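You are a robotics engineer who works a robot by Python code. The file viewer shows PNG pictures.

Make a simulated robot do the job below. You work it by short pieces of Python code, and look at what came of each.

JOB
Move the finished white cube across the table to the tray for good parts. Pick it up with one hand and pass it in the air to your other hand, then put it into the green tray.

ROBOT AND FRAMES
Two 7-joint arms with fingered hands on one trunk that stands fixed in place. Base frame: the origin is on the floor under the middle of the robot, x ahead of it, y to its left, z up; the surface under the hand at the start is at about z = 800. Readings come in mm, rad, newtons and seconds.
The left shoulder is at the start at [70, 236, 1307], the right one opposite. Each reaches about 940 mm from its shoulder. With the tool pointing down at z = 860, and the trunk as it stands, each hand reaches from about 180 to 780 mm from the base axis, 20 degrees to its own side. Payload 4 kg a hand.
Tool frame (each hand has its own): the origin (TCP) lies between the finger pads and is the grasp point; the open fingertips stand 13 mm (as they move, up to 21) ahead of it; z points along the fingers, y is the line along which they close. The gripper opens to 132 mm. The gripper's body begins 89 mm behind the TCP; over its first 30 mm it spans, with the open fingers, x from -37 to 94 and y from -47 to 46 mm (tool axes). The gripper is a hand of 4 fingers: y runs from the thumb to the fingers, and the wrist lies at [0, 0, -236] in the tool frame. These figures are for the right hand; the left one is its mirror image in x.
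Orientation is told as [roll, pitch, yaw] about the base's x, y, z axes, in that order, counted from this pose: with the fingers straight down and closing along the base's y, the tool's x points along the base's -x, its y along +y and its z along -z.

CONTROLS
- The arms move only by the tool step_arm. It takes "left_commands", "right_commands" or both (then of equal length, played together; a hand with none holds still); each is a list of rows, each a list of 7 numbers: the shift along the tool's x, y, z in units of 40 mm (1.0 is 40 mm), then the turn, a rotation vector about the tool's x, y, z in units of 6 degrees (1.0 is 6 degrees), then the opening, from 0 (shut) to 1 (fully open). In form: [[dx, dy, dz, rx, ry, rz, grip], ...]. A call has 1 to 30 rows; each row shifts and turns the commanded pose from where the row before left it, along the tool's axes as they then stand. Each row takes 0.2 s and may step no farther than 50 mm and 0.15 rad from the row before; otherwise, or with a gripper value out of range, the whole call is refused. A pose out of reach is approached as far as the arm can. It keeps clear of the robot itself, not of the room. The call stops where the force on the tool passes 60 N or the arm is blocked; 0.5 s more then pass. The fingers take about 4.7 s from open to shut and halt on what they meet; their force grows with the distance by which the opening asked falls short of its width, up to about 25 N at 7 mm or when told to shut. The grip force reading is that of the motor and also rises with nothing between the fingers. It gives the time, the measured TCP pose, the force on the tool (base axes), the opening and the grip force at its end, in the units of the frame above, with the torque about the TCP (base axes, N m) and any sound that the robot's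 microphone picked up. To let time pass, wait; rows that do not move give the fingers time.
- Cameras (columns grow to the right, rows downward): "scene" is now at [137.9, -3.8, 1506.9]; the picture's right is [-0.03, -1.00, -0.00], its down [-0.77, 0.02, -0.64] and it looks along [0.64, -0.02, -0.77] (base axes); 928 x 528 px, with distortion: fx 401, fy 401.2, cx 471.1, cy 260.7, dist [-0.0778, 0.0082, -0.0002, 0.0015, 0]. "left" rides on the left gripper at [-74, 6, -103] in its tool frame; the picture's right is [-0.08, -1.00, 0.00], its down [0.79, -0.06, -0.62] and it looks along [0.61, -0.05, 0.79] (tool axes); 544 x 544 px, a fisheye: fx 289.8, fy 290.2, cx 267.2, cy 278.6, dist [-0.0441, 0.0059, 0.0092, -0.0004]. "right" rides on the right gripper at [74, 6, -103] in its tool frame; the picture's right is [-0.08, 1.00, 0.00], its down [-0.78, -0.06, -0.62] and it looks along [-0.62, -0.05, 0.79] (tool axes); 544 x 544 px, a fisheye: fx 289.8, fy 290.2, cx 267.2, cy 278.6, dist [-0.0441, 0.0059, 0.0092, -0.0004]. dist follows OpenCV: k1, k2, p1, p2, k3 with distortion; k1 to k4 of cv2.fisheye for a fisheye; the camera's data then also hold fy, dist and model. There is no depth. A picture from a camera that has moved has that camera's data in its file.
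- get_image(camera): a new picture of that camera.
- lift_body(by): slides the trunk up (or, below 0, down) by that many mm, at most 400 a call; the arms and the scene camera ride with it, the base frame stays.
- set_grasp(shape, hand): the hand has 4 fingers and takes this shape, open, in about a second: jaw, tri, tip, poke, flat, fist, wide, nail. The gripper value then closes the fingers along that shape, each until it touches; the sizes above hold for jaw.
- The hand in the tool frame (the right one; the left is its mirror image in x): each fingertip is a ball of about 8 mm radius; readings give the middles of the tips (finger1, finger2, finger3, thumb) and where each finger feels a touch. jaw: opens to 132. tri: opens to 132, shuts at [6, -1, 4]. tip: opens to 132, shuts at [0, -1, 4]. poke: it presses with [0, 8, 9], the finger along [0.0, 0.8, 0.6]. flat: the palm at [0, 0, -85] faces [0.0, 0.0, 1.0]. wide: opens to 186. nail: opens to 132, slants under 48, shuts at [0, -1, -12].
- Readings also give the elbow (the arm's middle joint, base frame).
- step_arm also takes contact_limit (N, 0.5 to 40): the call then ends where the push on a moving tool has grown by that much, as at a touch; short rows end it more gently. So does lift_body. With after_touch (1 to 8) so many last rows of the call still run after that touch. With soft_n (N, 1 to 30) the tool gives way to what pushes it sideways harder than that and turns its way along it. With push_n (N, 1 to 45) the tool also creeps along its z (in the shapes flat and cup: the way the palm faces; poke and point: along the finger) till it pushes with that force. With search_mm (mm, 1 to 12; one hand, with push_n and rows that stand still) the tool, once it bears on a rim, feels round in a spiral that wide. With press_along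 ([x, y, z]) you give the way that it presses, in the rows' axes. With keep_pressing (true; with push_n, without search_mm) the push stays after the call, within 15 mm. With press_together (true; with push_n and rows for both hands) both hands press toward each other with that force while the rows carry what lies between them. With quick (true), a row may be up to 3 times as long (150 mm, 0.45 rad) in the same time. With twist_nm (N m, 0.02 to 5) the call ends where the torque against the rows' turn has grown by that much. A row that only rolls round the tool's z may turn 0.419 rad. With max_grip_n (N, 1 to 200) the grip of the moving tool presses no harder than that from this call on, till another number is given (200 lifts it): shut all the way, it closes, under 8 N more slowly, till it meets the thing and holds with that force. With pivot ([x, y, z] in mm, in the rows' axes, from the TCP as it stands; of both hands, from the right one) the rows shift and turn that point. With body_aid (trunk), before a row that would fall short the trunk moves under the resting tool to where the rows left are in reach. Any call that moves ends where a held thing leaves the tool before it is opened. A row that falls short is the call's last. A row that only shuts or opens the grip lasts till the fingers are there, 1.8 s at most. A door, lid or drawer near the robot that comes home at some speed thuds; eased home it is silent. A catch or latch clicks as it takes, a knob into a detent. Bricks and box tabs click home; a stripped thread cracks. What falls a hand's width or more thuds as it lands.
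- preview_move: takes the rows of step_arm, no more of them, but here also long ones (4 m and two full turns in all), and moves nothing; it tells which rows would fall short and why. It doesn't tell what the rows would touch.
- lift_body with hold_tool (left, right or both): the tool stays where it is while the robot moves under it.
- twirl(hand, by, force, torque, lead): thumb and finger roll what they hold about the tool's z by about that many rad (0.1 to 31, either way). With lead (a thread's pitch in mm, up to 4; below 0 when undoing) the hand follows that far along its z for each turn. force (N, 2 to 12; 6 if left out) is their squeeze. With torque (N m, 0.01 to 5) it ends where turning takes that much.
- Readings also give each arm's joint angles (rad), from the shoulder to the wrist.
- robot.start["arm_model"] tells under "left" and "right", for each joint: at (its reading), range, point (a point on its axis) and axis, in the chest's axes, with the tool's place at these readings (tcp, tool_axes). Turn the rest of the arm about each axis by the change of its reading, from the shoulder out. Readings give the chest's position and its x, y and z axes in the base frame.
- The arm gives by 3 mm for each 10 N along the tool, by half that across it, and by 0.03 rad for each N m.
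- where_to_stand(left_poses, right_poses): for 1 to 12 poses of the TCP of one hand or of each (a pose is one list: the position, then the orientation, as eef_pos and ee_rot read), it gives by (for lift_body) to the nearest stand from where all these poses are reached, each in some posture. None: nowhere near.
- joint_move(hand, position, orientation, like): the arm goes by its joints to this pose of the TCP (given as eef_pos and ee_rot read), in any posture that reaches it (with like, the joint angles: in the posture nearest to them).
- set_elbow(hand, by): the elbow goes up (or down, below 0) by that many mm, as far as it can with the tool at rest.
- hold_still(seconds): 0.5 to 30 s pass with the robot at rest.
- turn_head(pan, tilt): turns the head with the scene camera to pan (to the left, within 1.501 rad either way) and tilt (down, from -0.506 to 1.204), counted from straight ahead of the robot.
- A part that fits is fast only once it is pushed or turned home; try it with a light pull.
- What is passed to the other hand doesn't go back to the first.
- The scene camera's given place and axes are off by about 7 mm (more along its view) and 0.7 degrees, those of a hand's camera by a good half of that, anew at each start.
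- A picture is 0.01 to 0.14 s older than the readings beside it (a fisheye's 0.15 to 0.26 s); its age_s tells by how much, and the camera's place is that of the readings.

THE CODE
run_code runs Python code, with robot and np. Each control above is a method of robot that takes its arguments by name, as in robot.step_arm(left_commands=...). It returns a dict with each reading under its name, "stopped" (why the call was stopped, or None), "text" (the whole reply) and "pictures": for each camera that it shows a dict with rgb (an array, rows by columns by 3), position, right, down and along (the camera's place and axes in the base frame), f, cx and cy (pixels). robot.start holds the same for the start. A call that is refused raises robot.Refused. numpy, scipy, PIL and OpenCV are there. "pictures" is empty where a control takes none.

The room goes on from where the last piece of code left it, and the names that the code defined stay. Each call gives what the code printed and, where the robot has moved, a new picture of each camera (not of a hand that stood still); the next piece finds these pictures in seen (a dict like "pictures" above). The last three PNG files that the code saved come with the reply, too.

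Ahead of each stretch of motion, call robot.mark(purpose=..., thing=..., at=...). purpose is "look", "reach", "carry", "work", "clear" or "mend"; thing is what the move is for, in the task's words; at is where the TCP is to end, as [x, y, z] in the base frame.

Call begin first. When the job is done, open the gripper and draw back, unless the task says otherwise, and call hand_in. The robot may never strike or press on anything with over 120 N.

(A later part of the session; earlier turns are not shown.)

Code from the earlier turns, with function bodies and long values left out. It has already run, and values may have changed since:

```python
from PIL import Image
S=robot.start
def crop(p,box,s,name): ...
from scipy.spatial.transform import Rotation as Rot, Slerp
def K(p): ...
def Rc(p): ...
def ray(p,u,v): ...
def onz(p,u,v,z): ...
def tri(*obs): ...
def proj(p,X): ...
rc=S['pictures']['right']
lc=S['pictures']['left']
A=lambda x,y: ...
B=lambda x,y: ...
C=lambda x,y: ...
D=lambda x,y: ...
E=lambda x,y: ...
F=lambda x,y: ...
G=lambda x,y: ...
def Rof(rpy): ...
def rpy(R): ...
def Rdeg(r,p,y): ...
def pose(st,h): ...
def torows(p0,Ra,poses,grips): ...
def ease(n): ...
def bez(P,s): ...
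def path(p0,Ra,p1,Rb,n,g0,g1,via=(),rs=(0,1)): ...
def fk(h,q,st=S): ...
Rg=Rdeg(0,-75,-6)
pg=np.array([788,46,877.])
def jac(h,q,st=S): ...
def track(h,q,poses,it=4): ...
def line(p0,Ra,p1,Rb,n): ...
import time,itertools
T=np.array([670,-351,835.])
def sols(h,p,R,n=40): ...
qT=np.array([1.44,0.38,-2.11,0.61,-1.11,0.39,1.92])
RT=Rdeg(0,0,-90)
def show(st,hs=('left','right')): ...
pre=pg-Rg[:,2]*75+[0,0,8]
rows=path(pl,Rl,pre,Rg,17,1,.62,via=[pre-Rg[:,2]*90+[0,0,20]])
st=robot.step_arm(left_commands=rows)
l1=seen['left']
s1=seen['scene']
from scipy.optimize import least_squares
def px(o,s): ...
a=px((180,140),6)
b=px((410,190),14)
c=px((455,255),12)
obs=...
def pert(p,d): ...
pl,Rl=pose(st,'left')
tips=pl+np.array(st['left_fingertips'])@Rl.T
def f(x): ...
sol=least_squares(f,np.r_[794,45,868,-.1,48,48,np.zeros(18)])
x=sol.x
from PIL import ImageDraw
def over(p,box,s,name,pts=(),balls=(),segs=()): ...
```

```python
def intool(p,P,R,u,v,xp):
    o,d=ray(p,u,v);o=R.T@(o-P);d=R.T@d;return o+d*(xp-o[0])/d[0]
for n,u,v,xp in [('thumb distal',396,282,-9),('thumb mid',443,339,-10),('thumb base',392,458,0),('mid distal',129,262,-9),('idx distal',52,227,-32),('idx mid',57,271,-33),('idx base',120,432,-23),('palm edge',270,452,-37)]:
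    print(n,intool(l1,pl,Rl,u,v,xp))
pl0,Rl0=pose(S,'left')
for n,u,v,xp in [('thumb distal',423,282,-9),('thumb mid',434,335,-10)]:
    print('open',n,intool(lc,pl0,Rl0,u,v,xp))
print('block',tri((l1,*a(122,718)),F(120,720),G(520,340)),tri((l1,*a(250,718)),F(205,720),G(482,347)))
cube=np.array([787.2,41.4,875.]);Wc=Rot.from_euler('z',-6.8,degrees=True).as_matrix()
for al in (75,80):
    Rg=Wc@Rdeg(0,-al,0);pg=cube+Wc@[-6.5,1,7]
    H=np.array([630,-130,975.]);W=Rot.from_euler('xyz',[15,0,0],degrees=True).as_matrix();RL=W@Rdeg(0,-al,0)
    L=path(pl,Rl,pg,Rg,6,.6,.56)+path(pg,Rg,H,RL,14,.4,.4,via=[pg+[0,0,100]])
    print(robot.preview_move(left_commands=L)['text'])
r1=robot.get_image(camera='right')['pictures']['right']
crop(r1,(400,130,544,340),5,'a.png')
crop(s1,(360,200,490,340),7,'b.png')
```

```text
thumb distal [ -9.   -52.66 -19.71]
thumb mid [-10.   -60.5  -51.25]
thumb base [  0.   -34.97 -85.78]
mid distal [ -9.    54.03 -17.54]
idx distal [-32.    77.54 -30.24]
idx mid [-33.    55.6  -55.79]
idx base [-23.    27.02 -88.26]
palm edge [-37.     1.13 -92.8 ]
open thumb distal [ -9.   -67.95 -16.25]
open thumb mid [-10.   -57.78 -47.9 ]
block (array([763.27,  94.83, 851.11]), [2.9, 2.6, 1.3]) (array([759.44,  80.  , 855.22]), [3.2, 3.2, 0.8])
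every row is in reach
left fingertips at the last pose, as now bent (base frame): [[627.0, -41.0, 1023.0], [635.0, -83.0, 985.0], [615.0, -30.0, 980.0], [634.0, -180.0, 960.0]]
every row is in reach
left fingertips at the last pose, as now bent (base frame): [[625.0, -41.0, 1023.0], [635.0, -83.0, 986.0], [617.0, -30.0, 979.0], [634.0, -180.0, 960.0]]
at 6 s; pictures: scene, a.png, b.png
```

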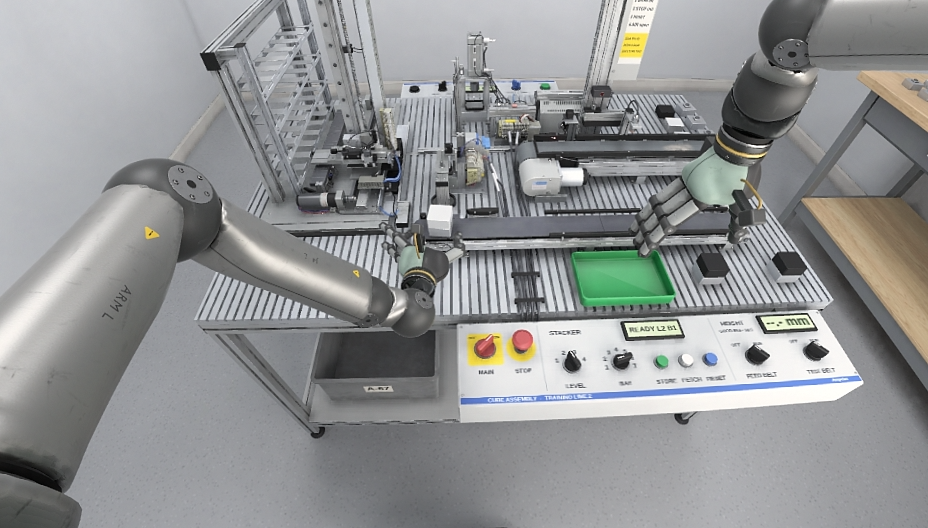

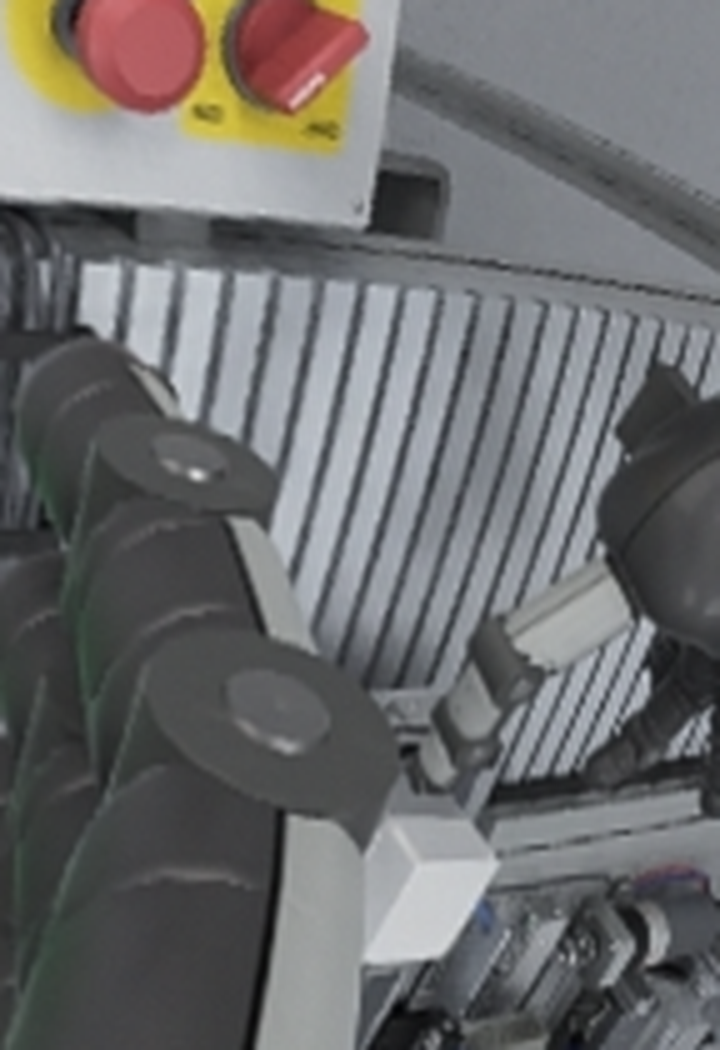

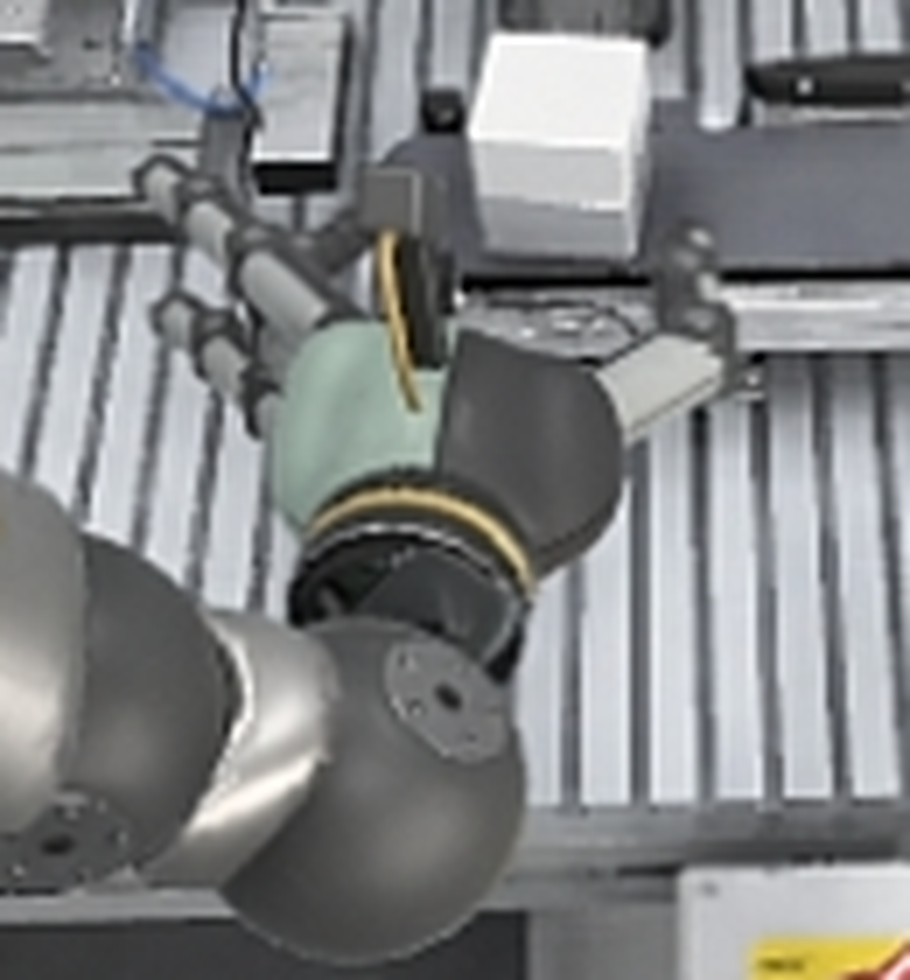

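```python
def intool2(p,P,R,u,v,ax,val):
    o,d=ray(p,u,v);o=R.T@(o-P);d=R.T@d;return o+d*(val-o[ax])/d[ax]
e=px((400,130),5)
for q in [(660,365),(620,420),(630,455),(695,400)]: print('fin',intool2(r1,pl,Rl,*e(*q),1,0))
e2=px((360,200),7)
for q in [(362,172),(418,172),(418,230)]: print('cam top',intool2(s1,pl,Rl,*e2(*q),0,-94))
for z in (855,860,865): print(z,[onz(l1,*a(*q),z) for q in [(122,718),(250,718),(120,800),(250,800)]],[onz(*F(*q),z) for q in [(120,720),(205,720)]], onz(*G(520,340),z))
print('belt edges',[onz(l1,*a(*q),850) for q in [(500,770),(900,422),(100,440),(60,600)]])
al=83;Rg=Wc@Rdeg(0,-al,0);pg=cube+Wc@[-6.5,1,10];print(pg)
print('low finger',[pg+Rg@np.array(v) for v in [(23,27,-88),(23,56,-56),(23,78,-30),(23,98,-9)]])
RL=W@Rdeg(0,-al,0)
L=path(pl,Rl,pg,Rg,6,.6,.56)+path(pg,Rg,H,RL,14,.4,.4,via=[pg+[0,0,100]])
print(robot.preview_move(left_commands=L)['text'])
```

```text
fin [  62.77    0.   -127.38]
fin [  64.31    0.   -101.65]
fin [ 52.92   0.   -96.83]
fin [  43.77   -0.   -129.9 ]
cam top [ -94.     17.97 -126.15]
cam top [ -94.      4.6  -124.77]
cam top [ -94.     -0.23 -151.56]
855 [array([761.45,  91.62, 855.  ]), array([760.96,  77.  , 855.  ]), array([749.75,  91.12, 855.  ]), array([749.32,  76.82, 855.  ])] [array([759.77,  96.86, 855.  ]), array([759.33,  83.21, 855.  ])] [757.96  88.8  855.  ]
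860 [array([757.16,  90.81, 860.  ]), array([756.69,  76.68, 860.  ]), array([745.86,  90.33, 860.  ]), array([745.45,  76.51, 860.  ])] [array([755.  ,  96.08, 860.  ]), array([754.56,  82.54, 860.  ])] [753.37  82.31 860.  ]
865 [array([752.88,  90.  , 865.  ]), array([752.43,  76.36, 865.  ]), array([741.97,  89.53, 865.  ]), array([741.57,  76.19, 865.  ])] [array([750.23,  95.31, 865.  ]), array([749.8 ,  81.88, 865.  ])] [748.78  75.81 865.  ]
belt edges [array([756.72,  48.77, 850.  ]), array([820.1 , -13.98, 850.  ]), array([815.97,  99.32, 850.  ]), array([785.37, 101.7 , 850.  ])]
[780.86  43.16 885.  ]
low finger [array([694.55,  80.65, 872.9 ]), array([729.52, 105.68, 869.  ]), array([757.75, 124.47, 865.83]), array([780.81, 141.86, 863.27])]
every row is in reach
left fingertips at the last pose, as now bent (base frame): [[624.0, -41.0, 1022.0], [635.0, -83.0, 986.0], [618.0, -30.0, 978.0], [634.0, -180.0, 961.0]]
at 6 s; pictures: scene
```

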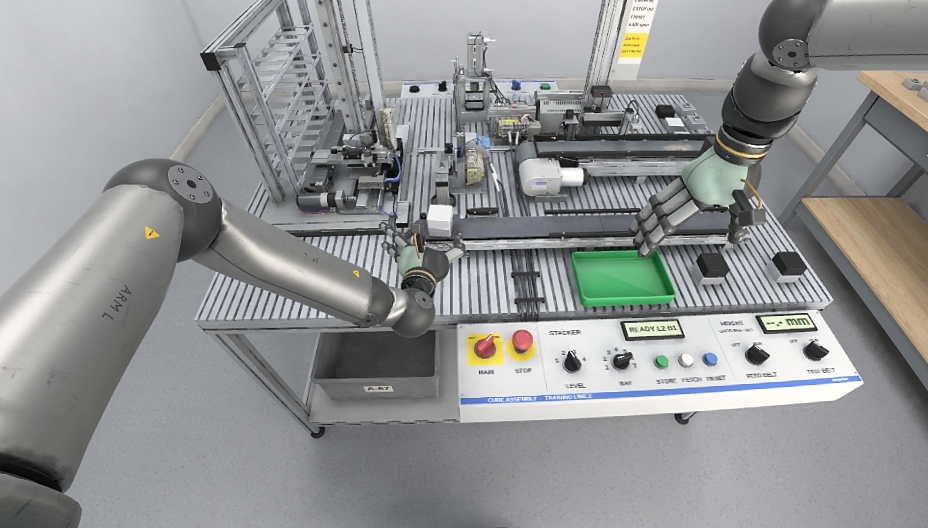

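```python
robot.mark(purpose='reach',thing='white cube',at=[float(v) for v in pg])
st=robot.step_arm(left_commands=path(pl,Rl,pg,Rg,8,.62,.5,via=[pg+Wc@[-25,0,12]]));show(st,('left',))
l2=st['pictures']['left'] if 'left' in st['pictures'] else robot.get_image(camera='left')['pictures']['left']
l2=robot.get_image(camera='left')['pictures']['left']
pl,Rl=pose(st,'left')
def edges(c,Wm,h=25):
    V=list(itertools.product((-1,1),repeat=3));return [(c+Wm@np.array(u)*h,c+Wm@np.array(v)*h) for u in V for v in V if u<v and sum(i!=j for i,j in zip(u,v))==1]
over(l2,(110,160,440,380),4,'a.png',balls=pl+np.array(st['left_fingertips'])@Rl.T,segs=edges(cube,Wc))
```

```text
stopped None clock 7.7
  left_eef_pos [781.7, 41.8, 884.3]
  left_ee_rot [-0.009, -1.45, -0.108]
  left_contact_force [-0.8, -0.3, 0.5]
  left_torque [-0.01, -0.02, 0.0]
  left_grip_width 65.3
  left_finger_force 0.1
  left_shape tip
  left_fingertips [[-22.8, 98.3, -8.8], [0.2, 39.8, 4.4], [23.1, 98.8, -8.9], [0.2, -42.7, 4.9]]
  left_joint angles [1.288, 0.065, -2.566, 1.031, 0.473, -1.023, -2.571]
  left_elbow [397.5, 240.8, 1186.5]
  left joints allow a turn about the tool's z of [0.349, -6.109]
  chest position [5.8, -2.3, 1307.0]
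at 8 s; pictures: scene, left, a.png
```

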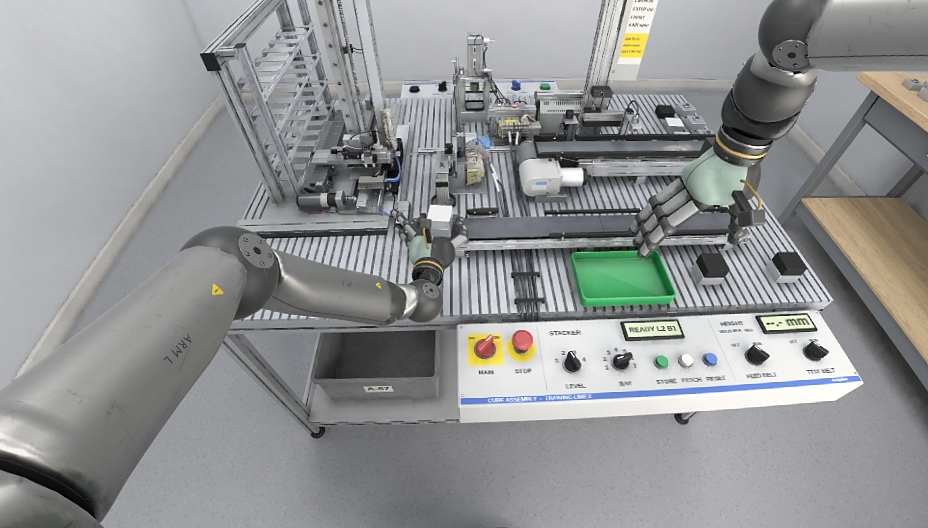

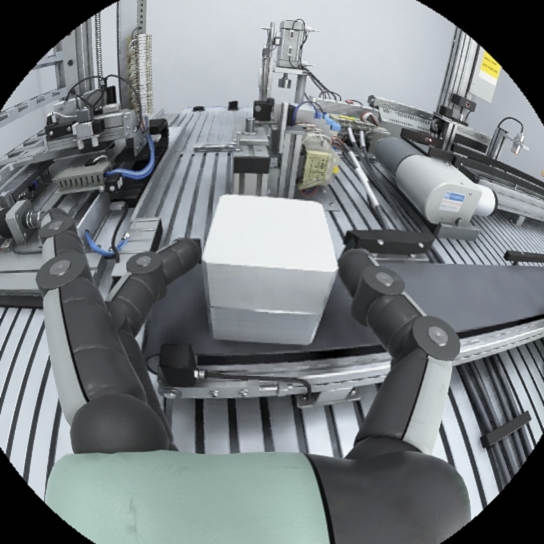

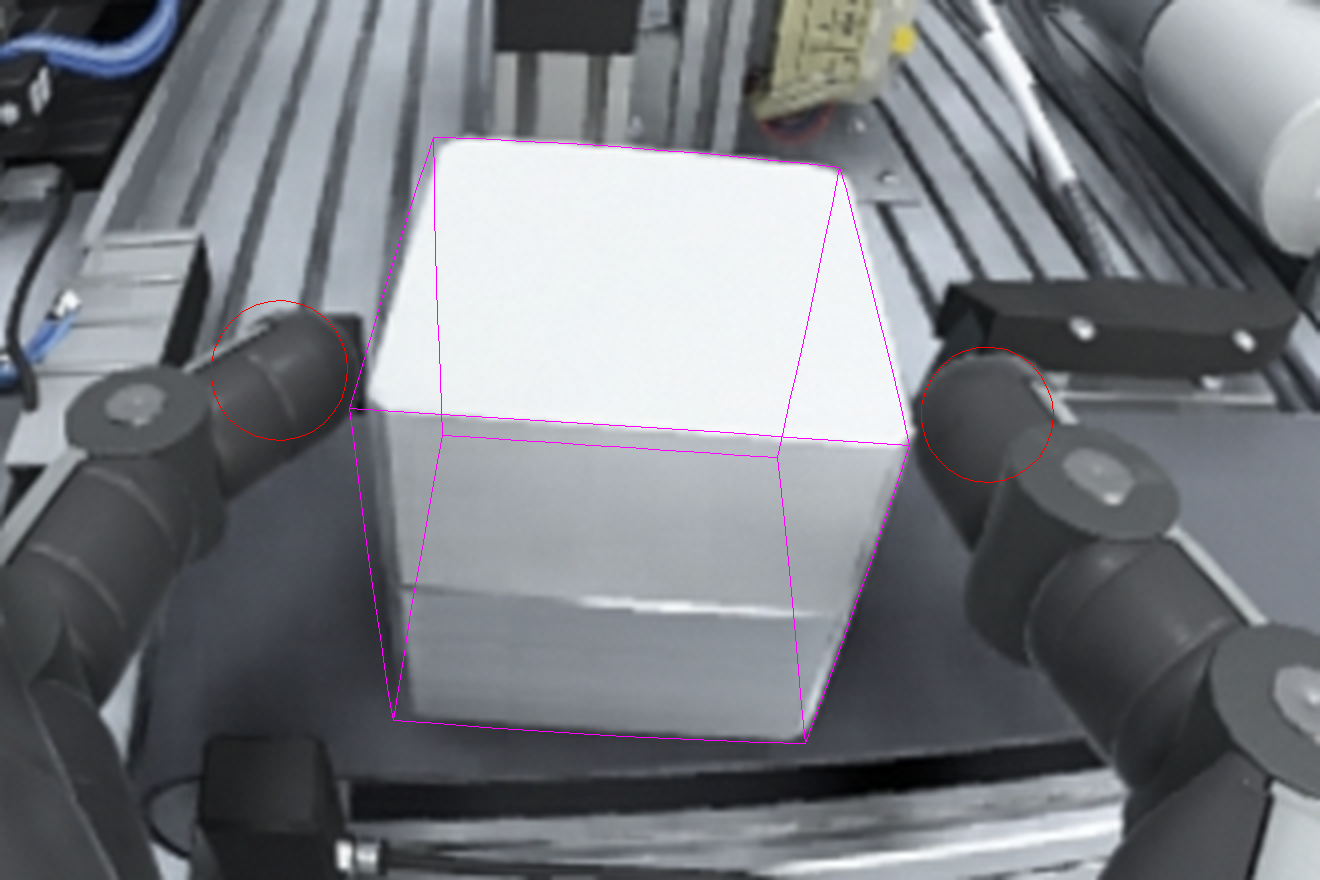

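```python
st=robot.step_arm(left_commands=[[0,0,0,0,0,0,0]]*2,max_grip_n=18);show(st,('left',))
l3=robot.get_image(camera='left')['pictures']['left']
pl,Rl=pose(st,'left')
over(l3,(110,160,440,380),4,'a.png',balls=pl+np.array(st['left_fingertips'])@Rl.T,segs=edges(cube,Wc))
```

```text
stopped None clock 9.6
  left_eef_pos [783.9, 42.2, 883.8]
  left_ee_rot [-0.005, -1.451, -0.109]
  left_contact_force [2.1, 0.4, 0.1]
  left_mean force [0.53, 0.04, -0.02]
  left_torque [0.03, -0.01, 0.04]
  left_grip_width 44.5
  left_finger_force 18.2
  left_shape tip
  left_fingertips [[-23.2, 89.5, -1.8], [-0.2, 30.0, 5.0], [23.0, 89.8, -2.8], [0.0, -30.9, 2.5]]
  left_touch [None, [-0.1, 24.4, 4.1], None, [-0.2, -24.7, 3.3]]
  left_joint angles [1.288, 0.065, -2.564, 1.03, 0.471, -1.023, -2.571]
  left_elbow [397.5, 240.8, 1186.5]
  left joints allow a turn about the tool's z of [0.349, -6.109]
  chest position [6.1, -2.3, 1307.0]
at 10 s; pictures: scene, left, a.png
```

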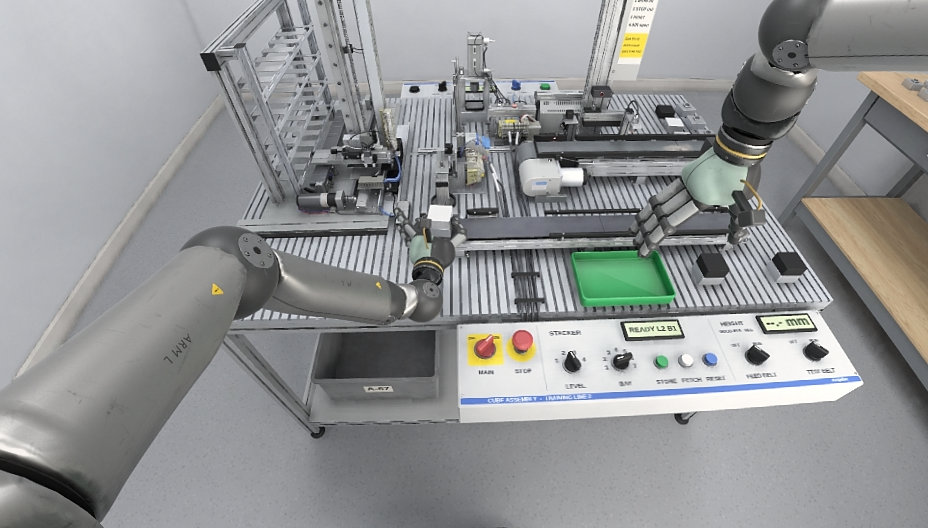

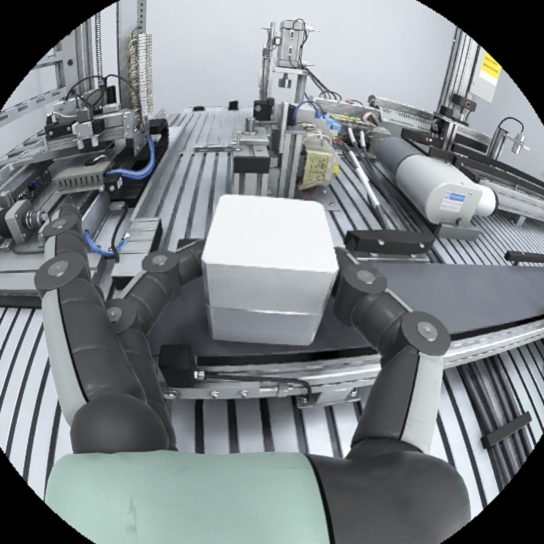

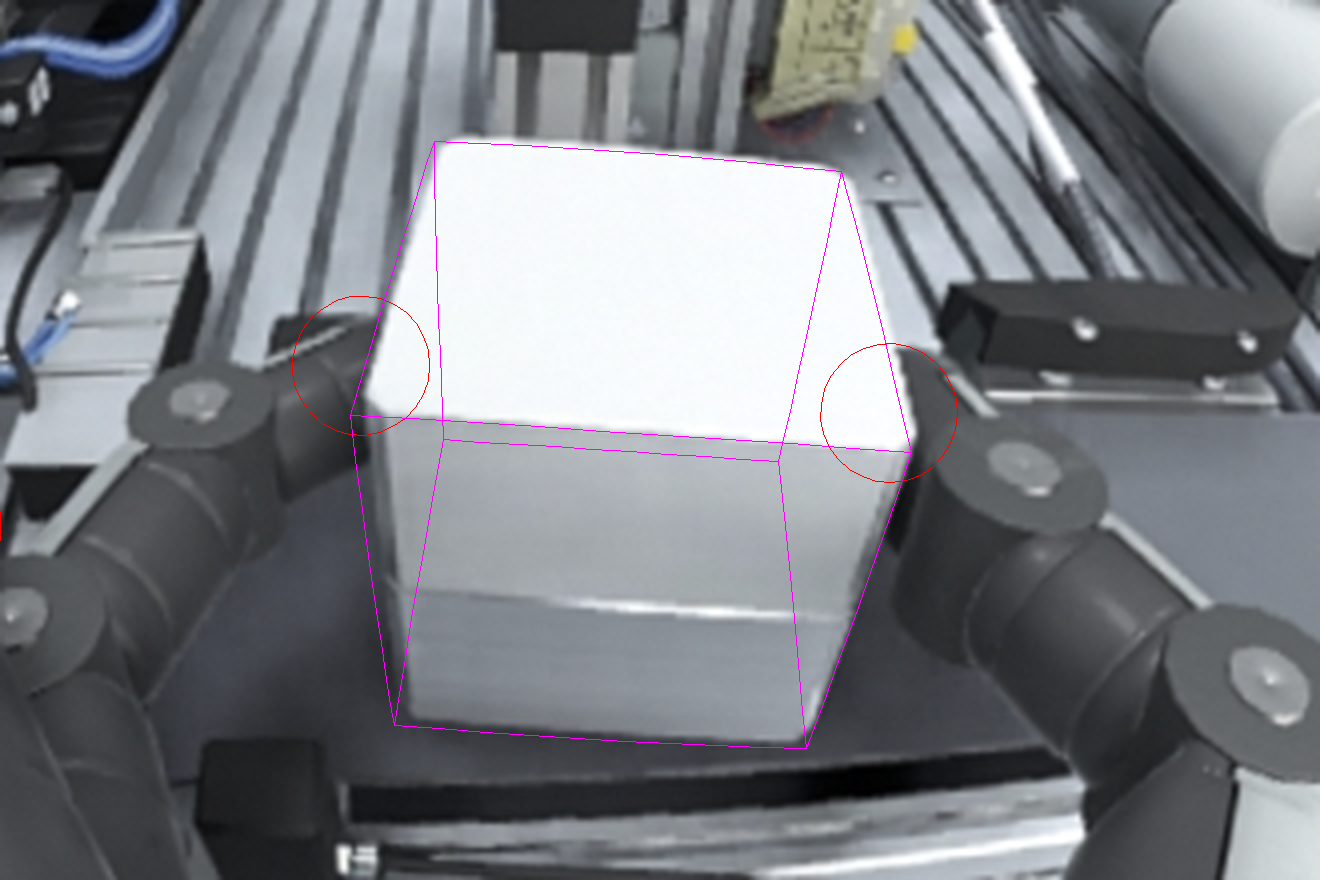

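```python
cubeL=Rl.T@(cube+[1,-.3,0]-pl);WL=Rl.T@Wc;print('cube in left tool',cubeL)
robot.mark(purpose='carry',thing='white cube',at=[float(v) for v in H])
rows=path(pl,Rl,H,RL,16,0,0,via=[pl+[0,0,75],pl+[-50,-40,95]],rs=(.15,1))
st=robot.step_arm(left_commands=rows);show(st,('left',))
l4=robot.get_image(camera='left')['pictures']['left'];r4=robot.get_image(camera='right')['pictures']['right']
pl,Rl=pose(st,'left')
over(l4,(110,160,440,380),4,'a.png',segs=edges(pl+Rl@cubeL,Rl@WL))
over(r4,(330,170,544,400),4,'b.png',segs=edges(pl+Rl@cubeL,Rl@WL))
```

```text
cube in left tool [ 8.21 -0.6   5.42]
stopped None clock 13.1
  left_eef_pos [626.4, -129.1, 974.6]
  left_ee_rot [1.156, -1.289, -1.148]
  left_contact_force [0.4, -0.5, -1.7]
  left_torque [-0.01, 0.05, 0.0]
  left_grip_width 44.5
  left_finger_force 18.2
  left_shape tip
  left_fingertips [[-22.7, 78.0, 4.0], [-0.2, 30.0, 5.0], [23.3, 78.3, 3.9], [0.0, -30.9, 2.5]]
  left_touch [None, [0.2, 25.2, 5.3], None, [-0.4, -24.8, 3.2]]
  left_joint angles [1.337, -0.145, -2.15, 1.429, -0.202, -1.639, -2.621]
  left_elbow [397.7, 161.2, 1211.5]
  left joints allow a turn about the tool's z of [1.571, -6.283]
  chest position [3.9, -2.5, 1307.1]
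at 13 s; pictures: scene, left, a.png, b.png
```

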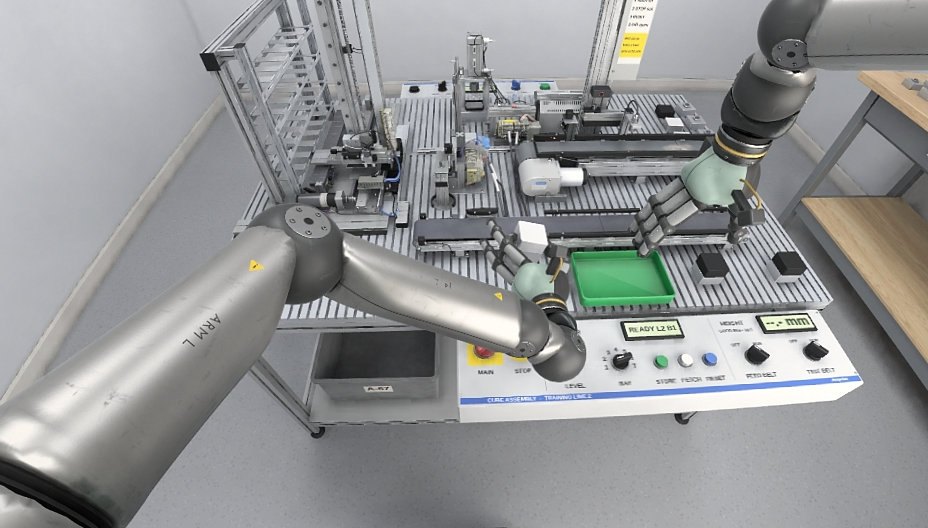

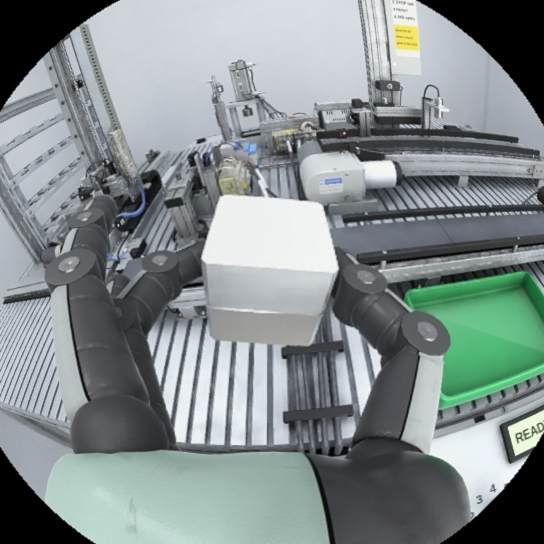

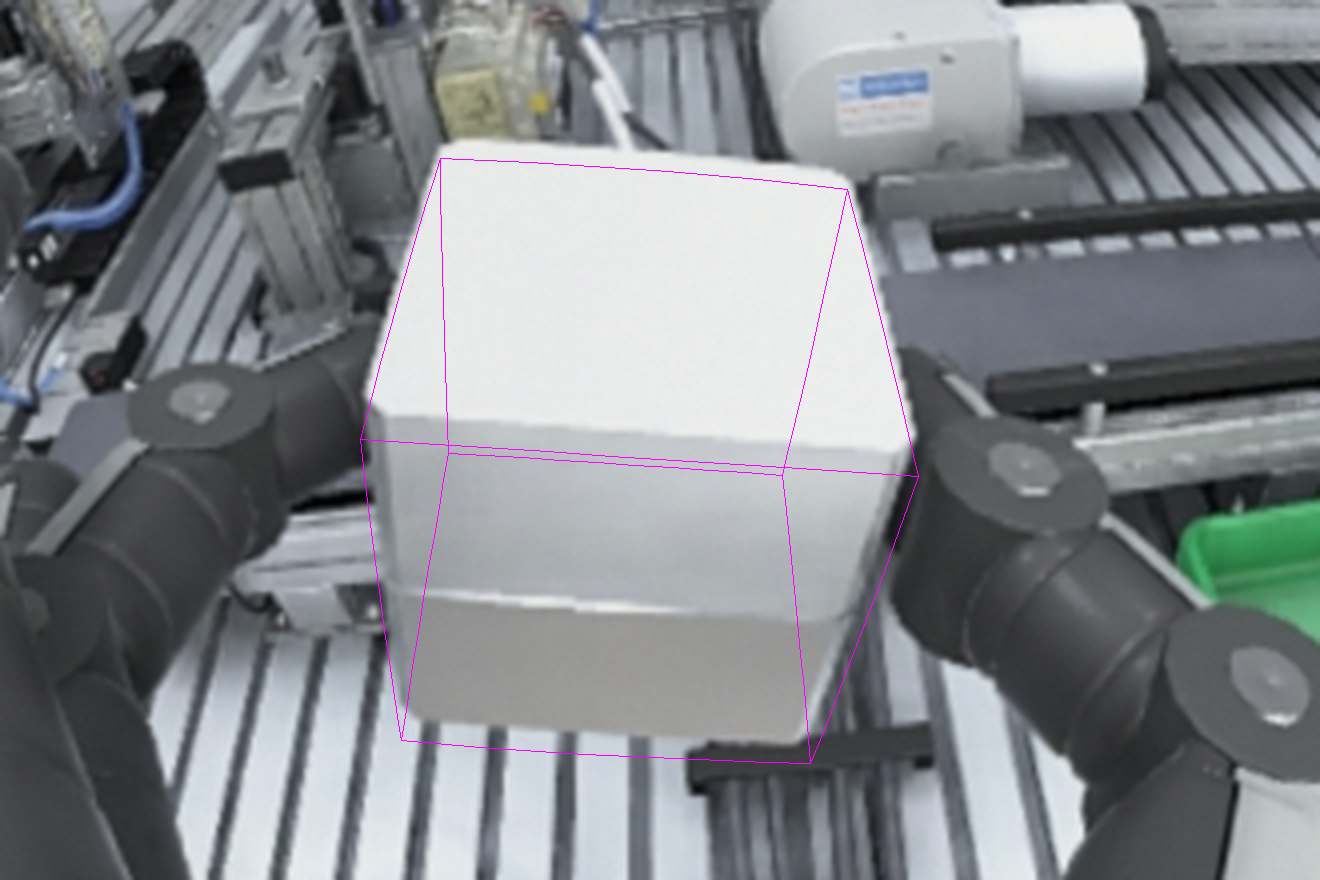

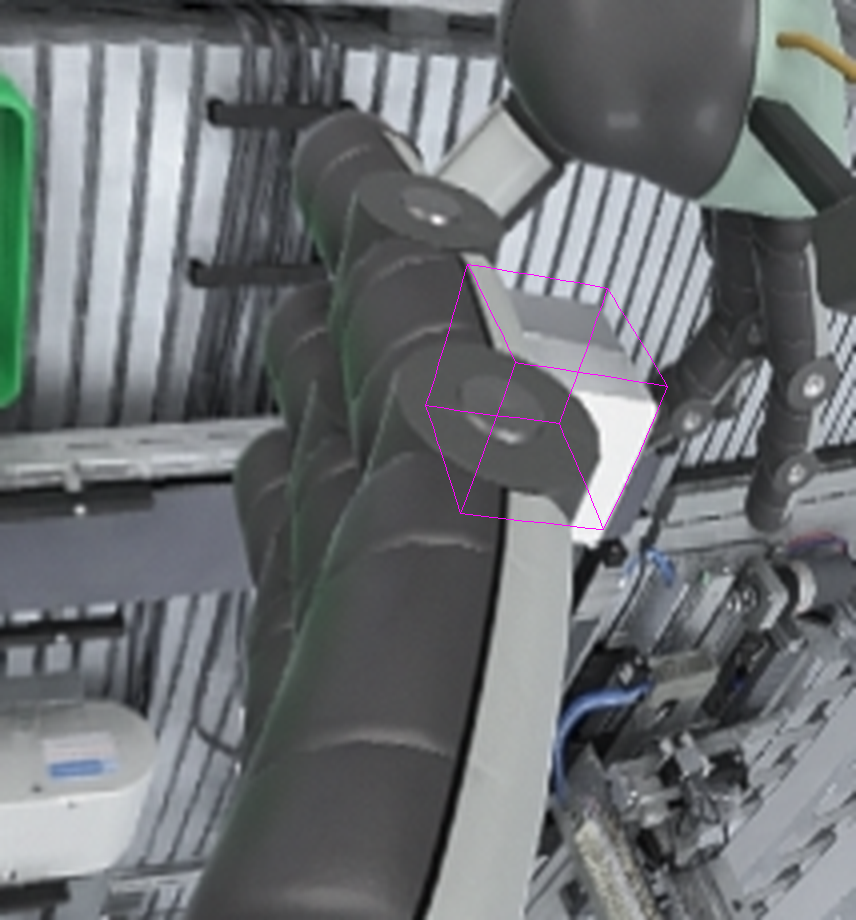

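```python
print('cam in tool',Rl0.T@(lc['position']-pl0),Rl.T@(l4['position']-pl))
# cube rigid with the left camera (same pixels in l2 and l4)
def onb(p): return Rot.from_matrix(Rc(p)).as_matrix()
cubeC=onb(l2).T@(cube+[0,-.3,0]-l2['position']);WC=onb(l2).T@Wc
cH=l4['position']+onb(l4)@cubeC;WH=onb(l4)@WC
print(cH,pl+Rl@cubeL,Rot.from_matrix(WH).as_euler('xyz',degrees=True))
RR=WH@Rdeg(0,0,-90);gR=cH+WH@[1,0,10]
qa=track('right',qT,line(T,RT,gR,RR,10));print(qa)
J=np.array([645,-280,1085.])
qj=track('right',qa[0],line(gR,RR,J,RR,8));print(qj,fk('right',qj[0])[2][3])
q0=np.array(st['right_joint angles'])
for s in np.linspace(0,1,11):
    e_,R_,pts=fk('right',q0+(qj[0]-q0)*s);print(round(s,1),e_,R_[:,2],pts[3])
over(r4,(330,170,544,400),4,'b.png',segs=edges(cH,WH))
```

```text
cam in tool [ -74.2     5.71 -103.68] [ -74.76    5.35 -102.84]
[ 632.49 -127.31  968.18] [ 630.84 -127.47  965.95] [14.72 -0.01 -0.71]
(array([ 1.7 ,  0.46, -1.9 ,  1.27, -1.14,  0.36,  2.46]), np.float64(6.991757420748056e-05), np.float64(0.32573203621843194))
(array([ 2.  ,  0.6 , -2.18,  1.19, -1.21,  0.67,  2.2 ]), np.float64(4.410960203694056e-06), np.float64(0.25629342453441994)) [ 351.75 -409.93 1417.41]
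0.0 [ 527.63 -340.23 1081.29] [ 0. -0. -1.] [ 273.55 -450.93 1491.69]
0.1 [ 512.7  -462.87 1118.32] [ 0.1   0.03 -0.99] [ 197.   -501.84 1493.67]
0.2 [ 474.67 -542.04 1113.79] [ 0.17  0.12 -0.98] [ 131.91 -541.98 1462.23]
0.3 [ 444.97 -569.2  1073.08] [ 0.23  0.26 -0.94] [  92.29 -569.21 1406.75]
0.4 [ 441.35 -546.53 1018.11] [ 0.26  0.42 -0.87] [  86.09 -582.31 1342.19]
0.5 [ 463.32 -486.26  972.69] [ 0.24  0.57 -0.79] [ 113.28 -581.08 1285.43]
0.6 [ 498.57 -407.61  950.53] [ 0.16  0.67 -0.72] [ 166.06 -566.31 1251.15]
0.7 [ 534.94 -332.3   952.58] [ 0.05  0.7  -0.71] [ 231.03 -539.6  1248.54]
0.8 [ 568.86 -279.47  974.01] [-0.04  0.64 -0.77] [ 292.56 -503.08 1279.61]
0.9 [ 604.64 -261.25 1014.73] [-0.07  0.49 -0.87] [ 336.27 -459.11 1339.36]
1.0 [ 645. -280. 1085.] [ 0.    0.25 -0.97] [ 351.75 -409.93 1417.41]
at 13 s; pictures: b.png
```

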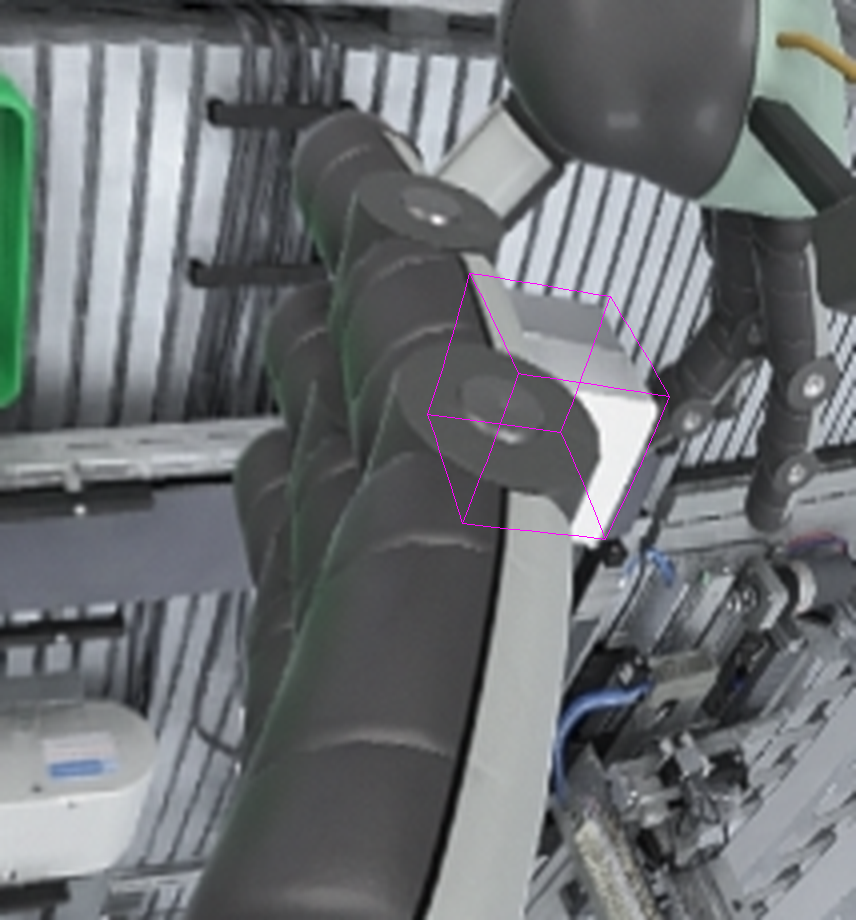

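```python
robot.mark(purpose='reach',thing='white cube in the left hand',at=[float(v) for v in gR])
try:
    st=robot.joint_move(hand='right',position=[float(v) for v in J],orientation=[float(v) for v in rpy(RR)],like=[float(v) for v in qj[0]]);print(st['text'])
except robot.Refused as ex: print('refused',ex)
```

```text
clock: 19.9
left_eef_pos: [626.1, -129.4, 974.7]
left_ee_rot: [1.149, -1.29, -1.136]
left_contact_force: [1.1, -0.5, -2.5]
left_torque: [0.01, -0.01, -0.01]
left_grip_width: 44.5
left_finger_force: 18.0
left_shape: tip
left_fingertips: [[-22.7, 78.0, 4.0], [-0.2, 30.0, 5.0], [23.3, 78.3, 3.9], [0.0, -30.9, 2.5]]
left_touch: [-, [0.4, 25.6, 4.7], -, [0.6, -24.9, 3.1]]
left_joint angles: [1.333, -0.145, -2.142, 1.429, -0.206, -1.642, -2.627]
left_elbow: [396.0, 157.8, 1210.9]
right_eef_pos: [645.5, -280.3, 1085.6]
right_ee_rot: [-0.004, 0.26, -1.581]
right_contact_force: [-0.6, 0.8, 0.1]
right_torque: [0.01, -0.03, 0.02]
right_grip_width: 132.1
right_finger_force: 0.0
right_shape: jaw
right_fingertips: [[23.4, 74.1, 5.5], [-0.2, 74.5, 5.6], [-23.2, 74.6, 4.9], [-0.2, -75.0, 3.2]]
right_joint angles: [1.983, 0.618, -2.107, 1.19, -1.271, 0.634, 2.173]
right_elbow: [349.8, -415.4, 1412.1]
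trunk travel left (down, up): [-786.0, 154.0]
chest position: [5.0, -1.8, 1306.2]
chest axes: [[1.0, 0.0, -0.0044], [0.0, 1.0, 0.0017], [0.0044, -0.0017, 1.0]]
head pan, tilt: [-0.03, 0.869]
at 20 s; pictures: scene, right
```

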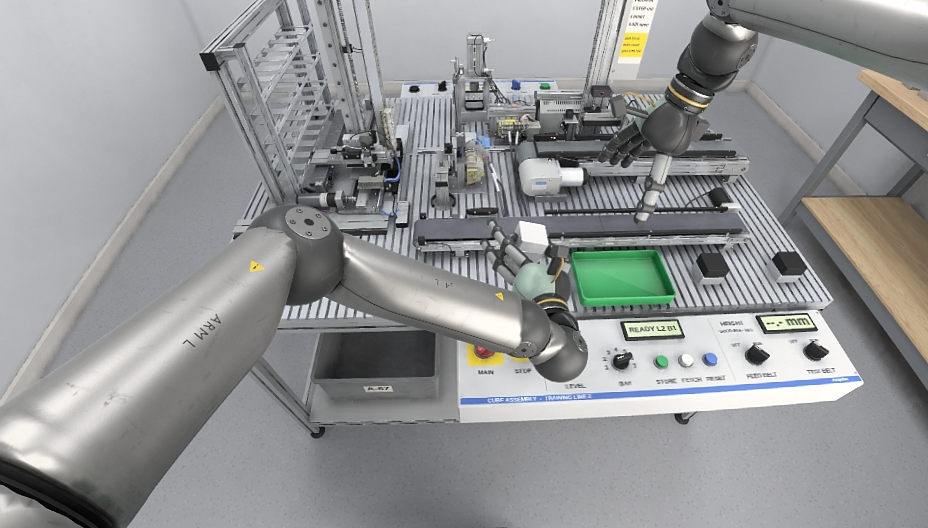

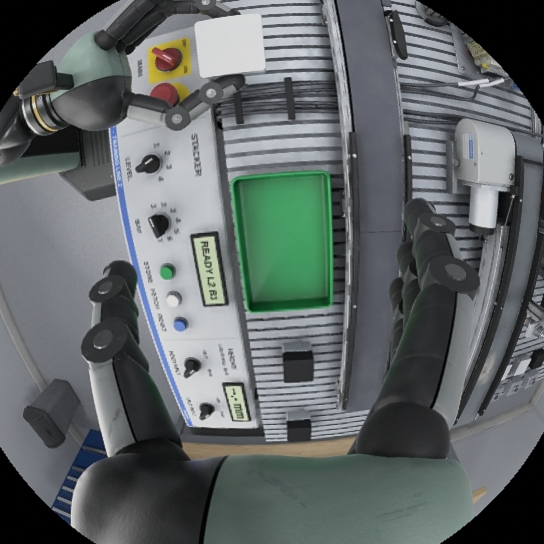

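```python
r5=robot.get_image(camera='right')['pictures']['right'];s5=seen['scene']
pr,Rr=pose(st,'right');print('right in cube frame',WH.T@(pr-cH))
over(r5,(90,0,300,150),6,'a.png',segs=edges(cH,WH))
crop(r5,(215,155,355,325),6,'b.png')
preR=cH+WH@[8,0,50]
rows1=path(pr,Rr,preR,RR,13,1,.56,via=[cH+WH@[26,-10,115]])
rows2=path(preR,RR,gR,RR,4,.56,.54)
rows3=path(gR,RR,np.array([665,-351,840.]),Rdeg(0,0,-90),12,.4,.4,via=[[665,-351,960]])
print(robot.preview_move(right_commands=rows1+rows2+rows3)['text'])
```

```text
right in cube frame [  14.92 -117.97  152.39]
every row is in reach
right fingertips at the last pose, as now bent (base frame): [[740.0, -329.0, 835.0], [739.0, -352.0, 835.0], [739.0, -375.0, 835.0], [590.0, -351.0, 835.0]]
at 20 s; pictures: scene, a.png, b.png
```

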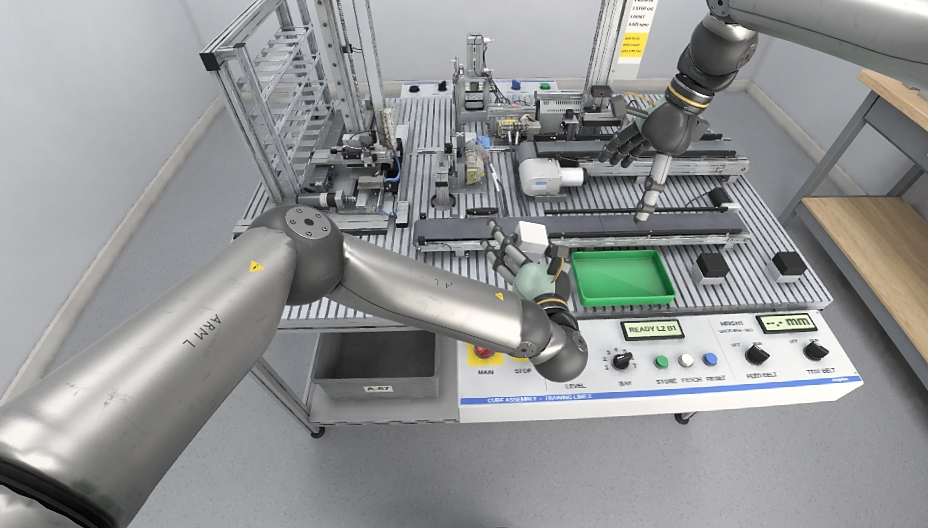

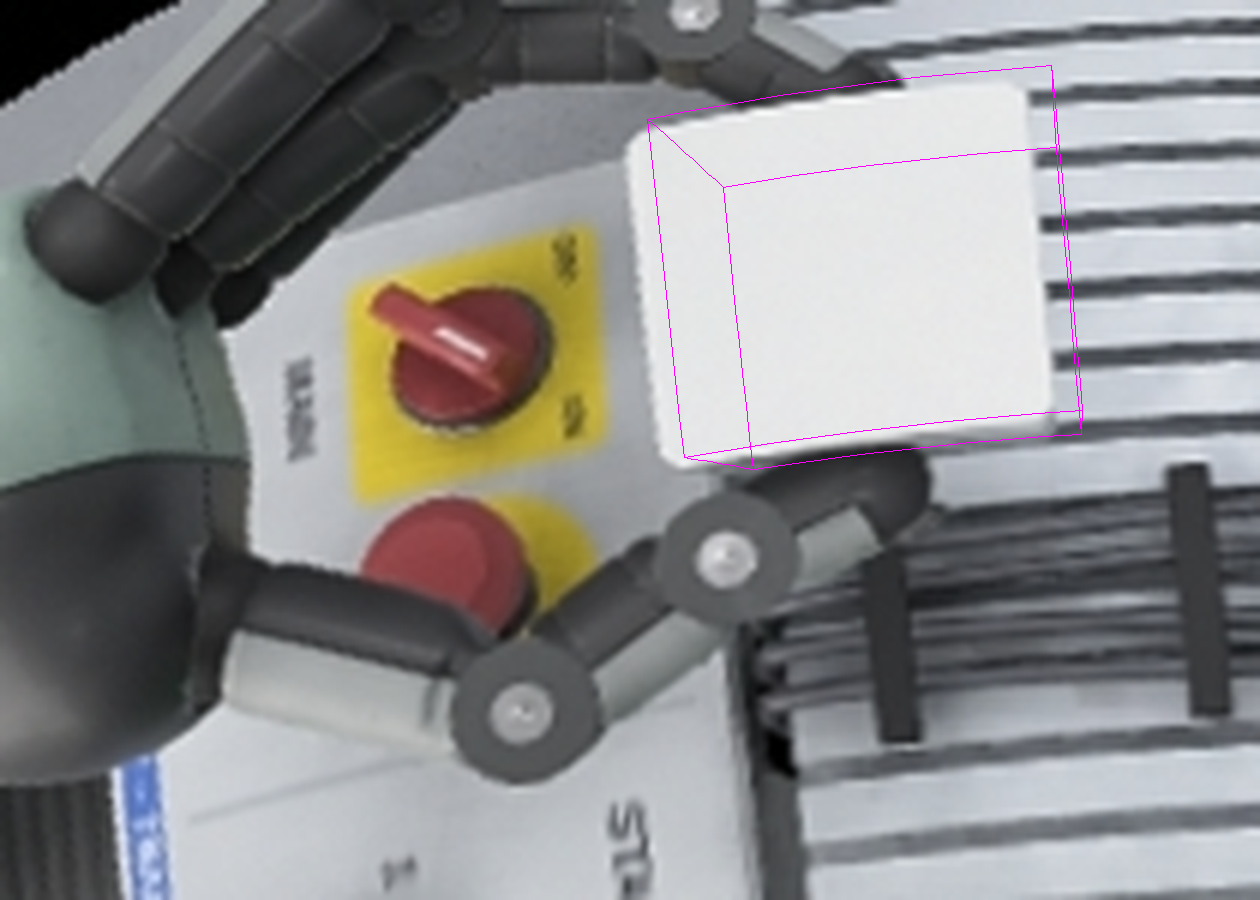

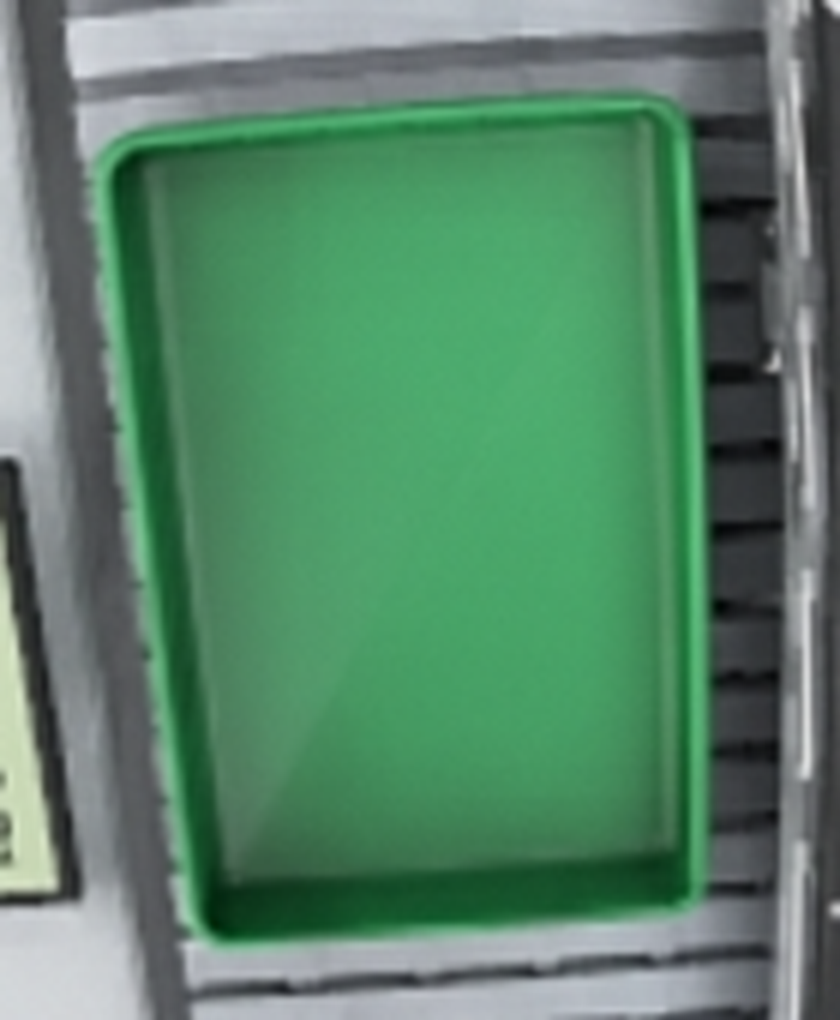

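```python
cH=cH+WH@[-2,-1,0];preR=cH+WH@[8,0,50];gR=cH+WH@[1,0,10]
robot.mark(purpose='reach',thing='white cube in the left hand',at=[float(v) for v in gR])
st=robot.step_arm(right_commands=path(pr,Rr,preR,RR,13,1,.56,via=[cH+WH@[28,-10,115]]));show(st)
r6=robot.get_image(camera='right')['pictures']['right'];l6=robot.get_image(camera='left')['pictures']['left']
pr,Rr=pose(st,'right');tipsR=pr+np.array(st['right_fingertips'])@Rr.T
over(r6,(60,100,440,380),3,'a.png',segs=edges(cH,WH),balls=tipsR)
over(l6,(0,0,544,544),2,'b.png',segs=edges(cH,WH),balls=tipsR)
```

```text
stopped None clock 23.0
  left_eef_pos [626.1, -129.3, 974.8]
  left_ee_rot [1.149, -1.29, -1.136]
  left_contact_force [1.4, -0.4, -1.9]
  left_torque [0.02, 0.01, 0.0]
  left_grip_width 44.5
  left_finger_force 17.3
  left_shape tip
  left_fingertips [[-22.7, 78.0, 4.0], [-0.2, 30.0, 5.0], [23.3, 78.3, 3.9], [0.0, -30.9, 2.5]]
  left_touch [None, [0.0, 24.4, 5.4], None, [0.5, -24.9, 2.5]]
  left_joint angles [1.333, -0.145, -2.14, 1.429, -0.206, -1.644, -2.628]
  left_elbow [396.1, 155.3, 1212.7]
  right_eef_pos [637.1, -140.0, 1015.7]
  right_ee_rot [0.003, 0.261, -1.587]
  right_contact_force [0.5, -0.1, 0.4]
  right_torque [0.01, 0.01, 0.01]
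  right_grip_width 76.4
  right_finger_force 0.0
  right_shape jaw
  right_fingertips [[22.6, 45.7, 5.1], [-0.7, 45.1, 5.3], [-23.3, 44.6, 5.5], [0.0, -49.3, 3.2]]
  right_joint angles [1.808, 0.478, -1.96, 1.323, -1.134, 0.431, 2.496]
  right_elbow [385.3, -369.9, 1370.6]
  right joints allow a turn about the tool's z of [0.698, -5.76]
  chest position [5.4, -1.3, 1305.7]
at 23 s; pictures: scene, right, a.png, b.png
```

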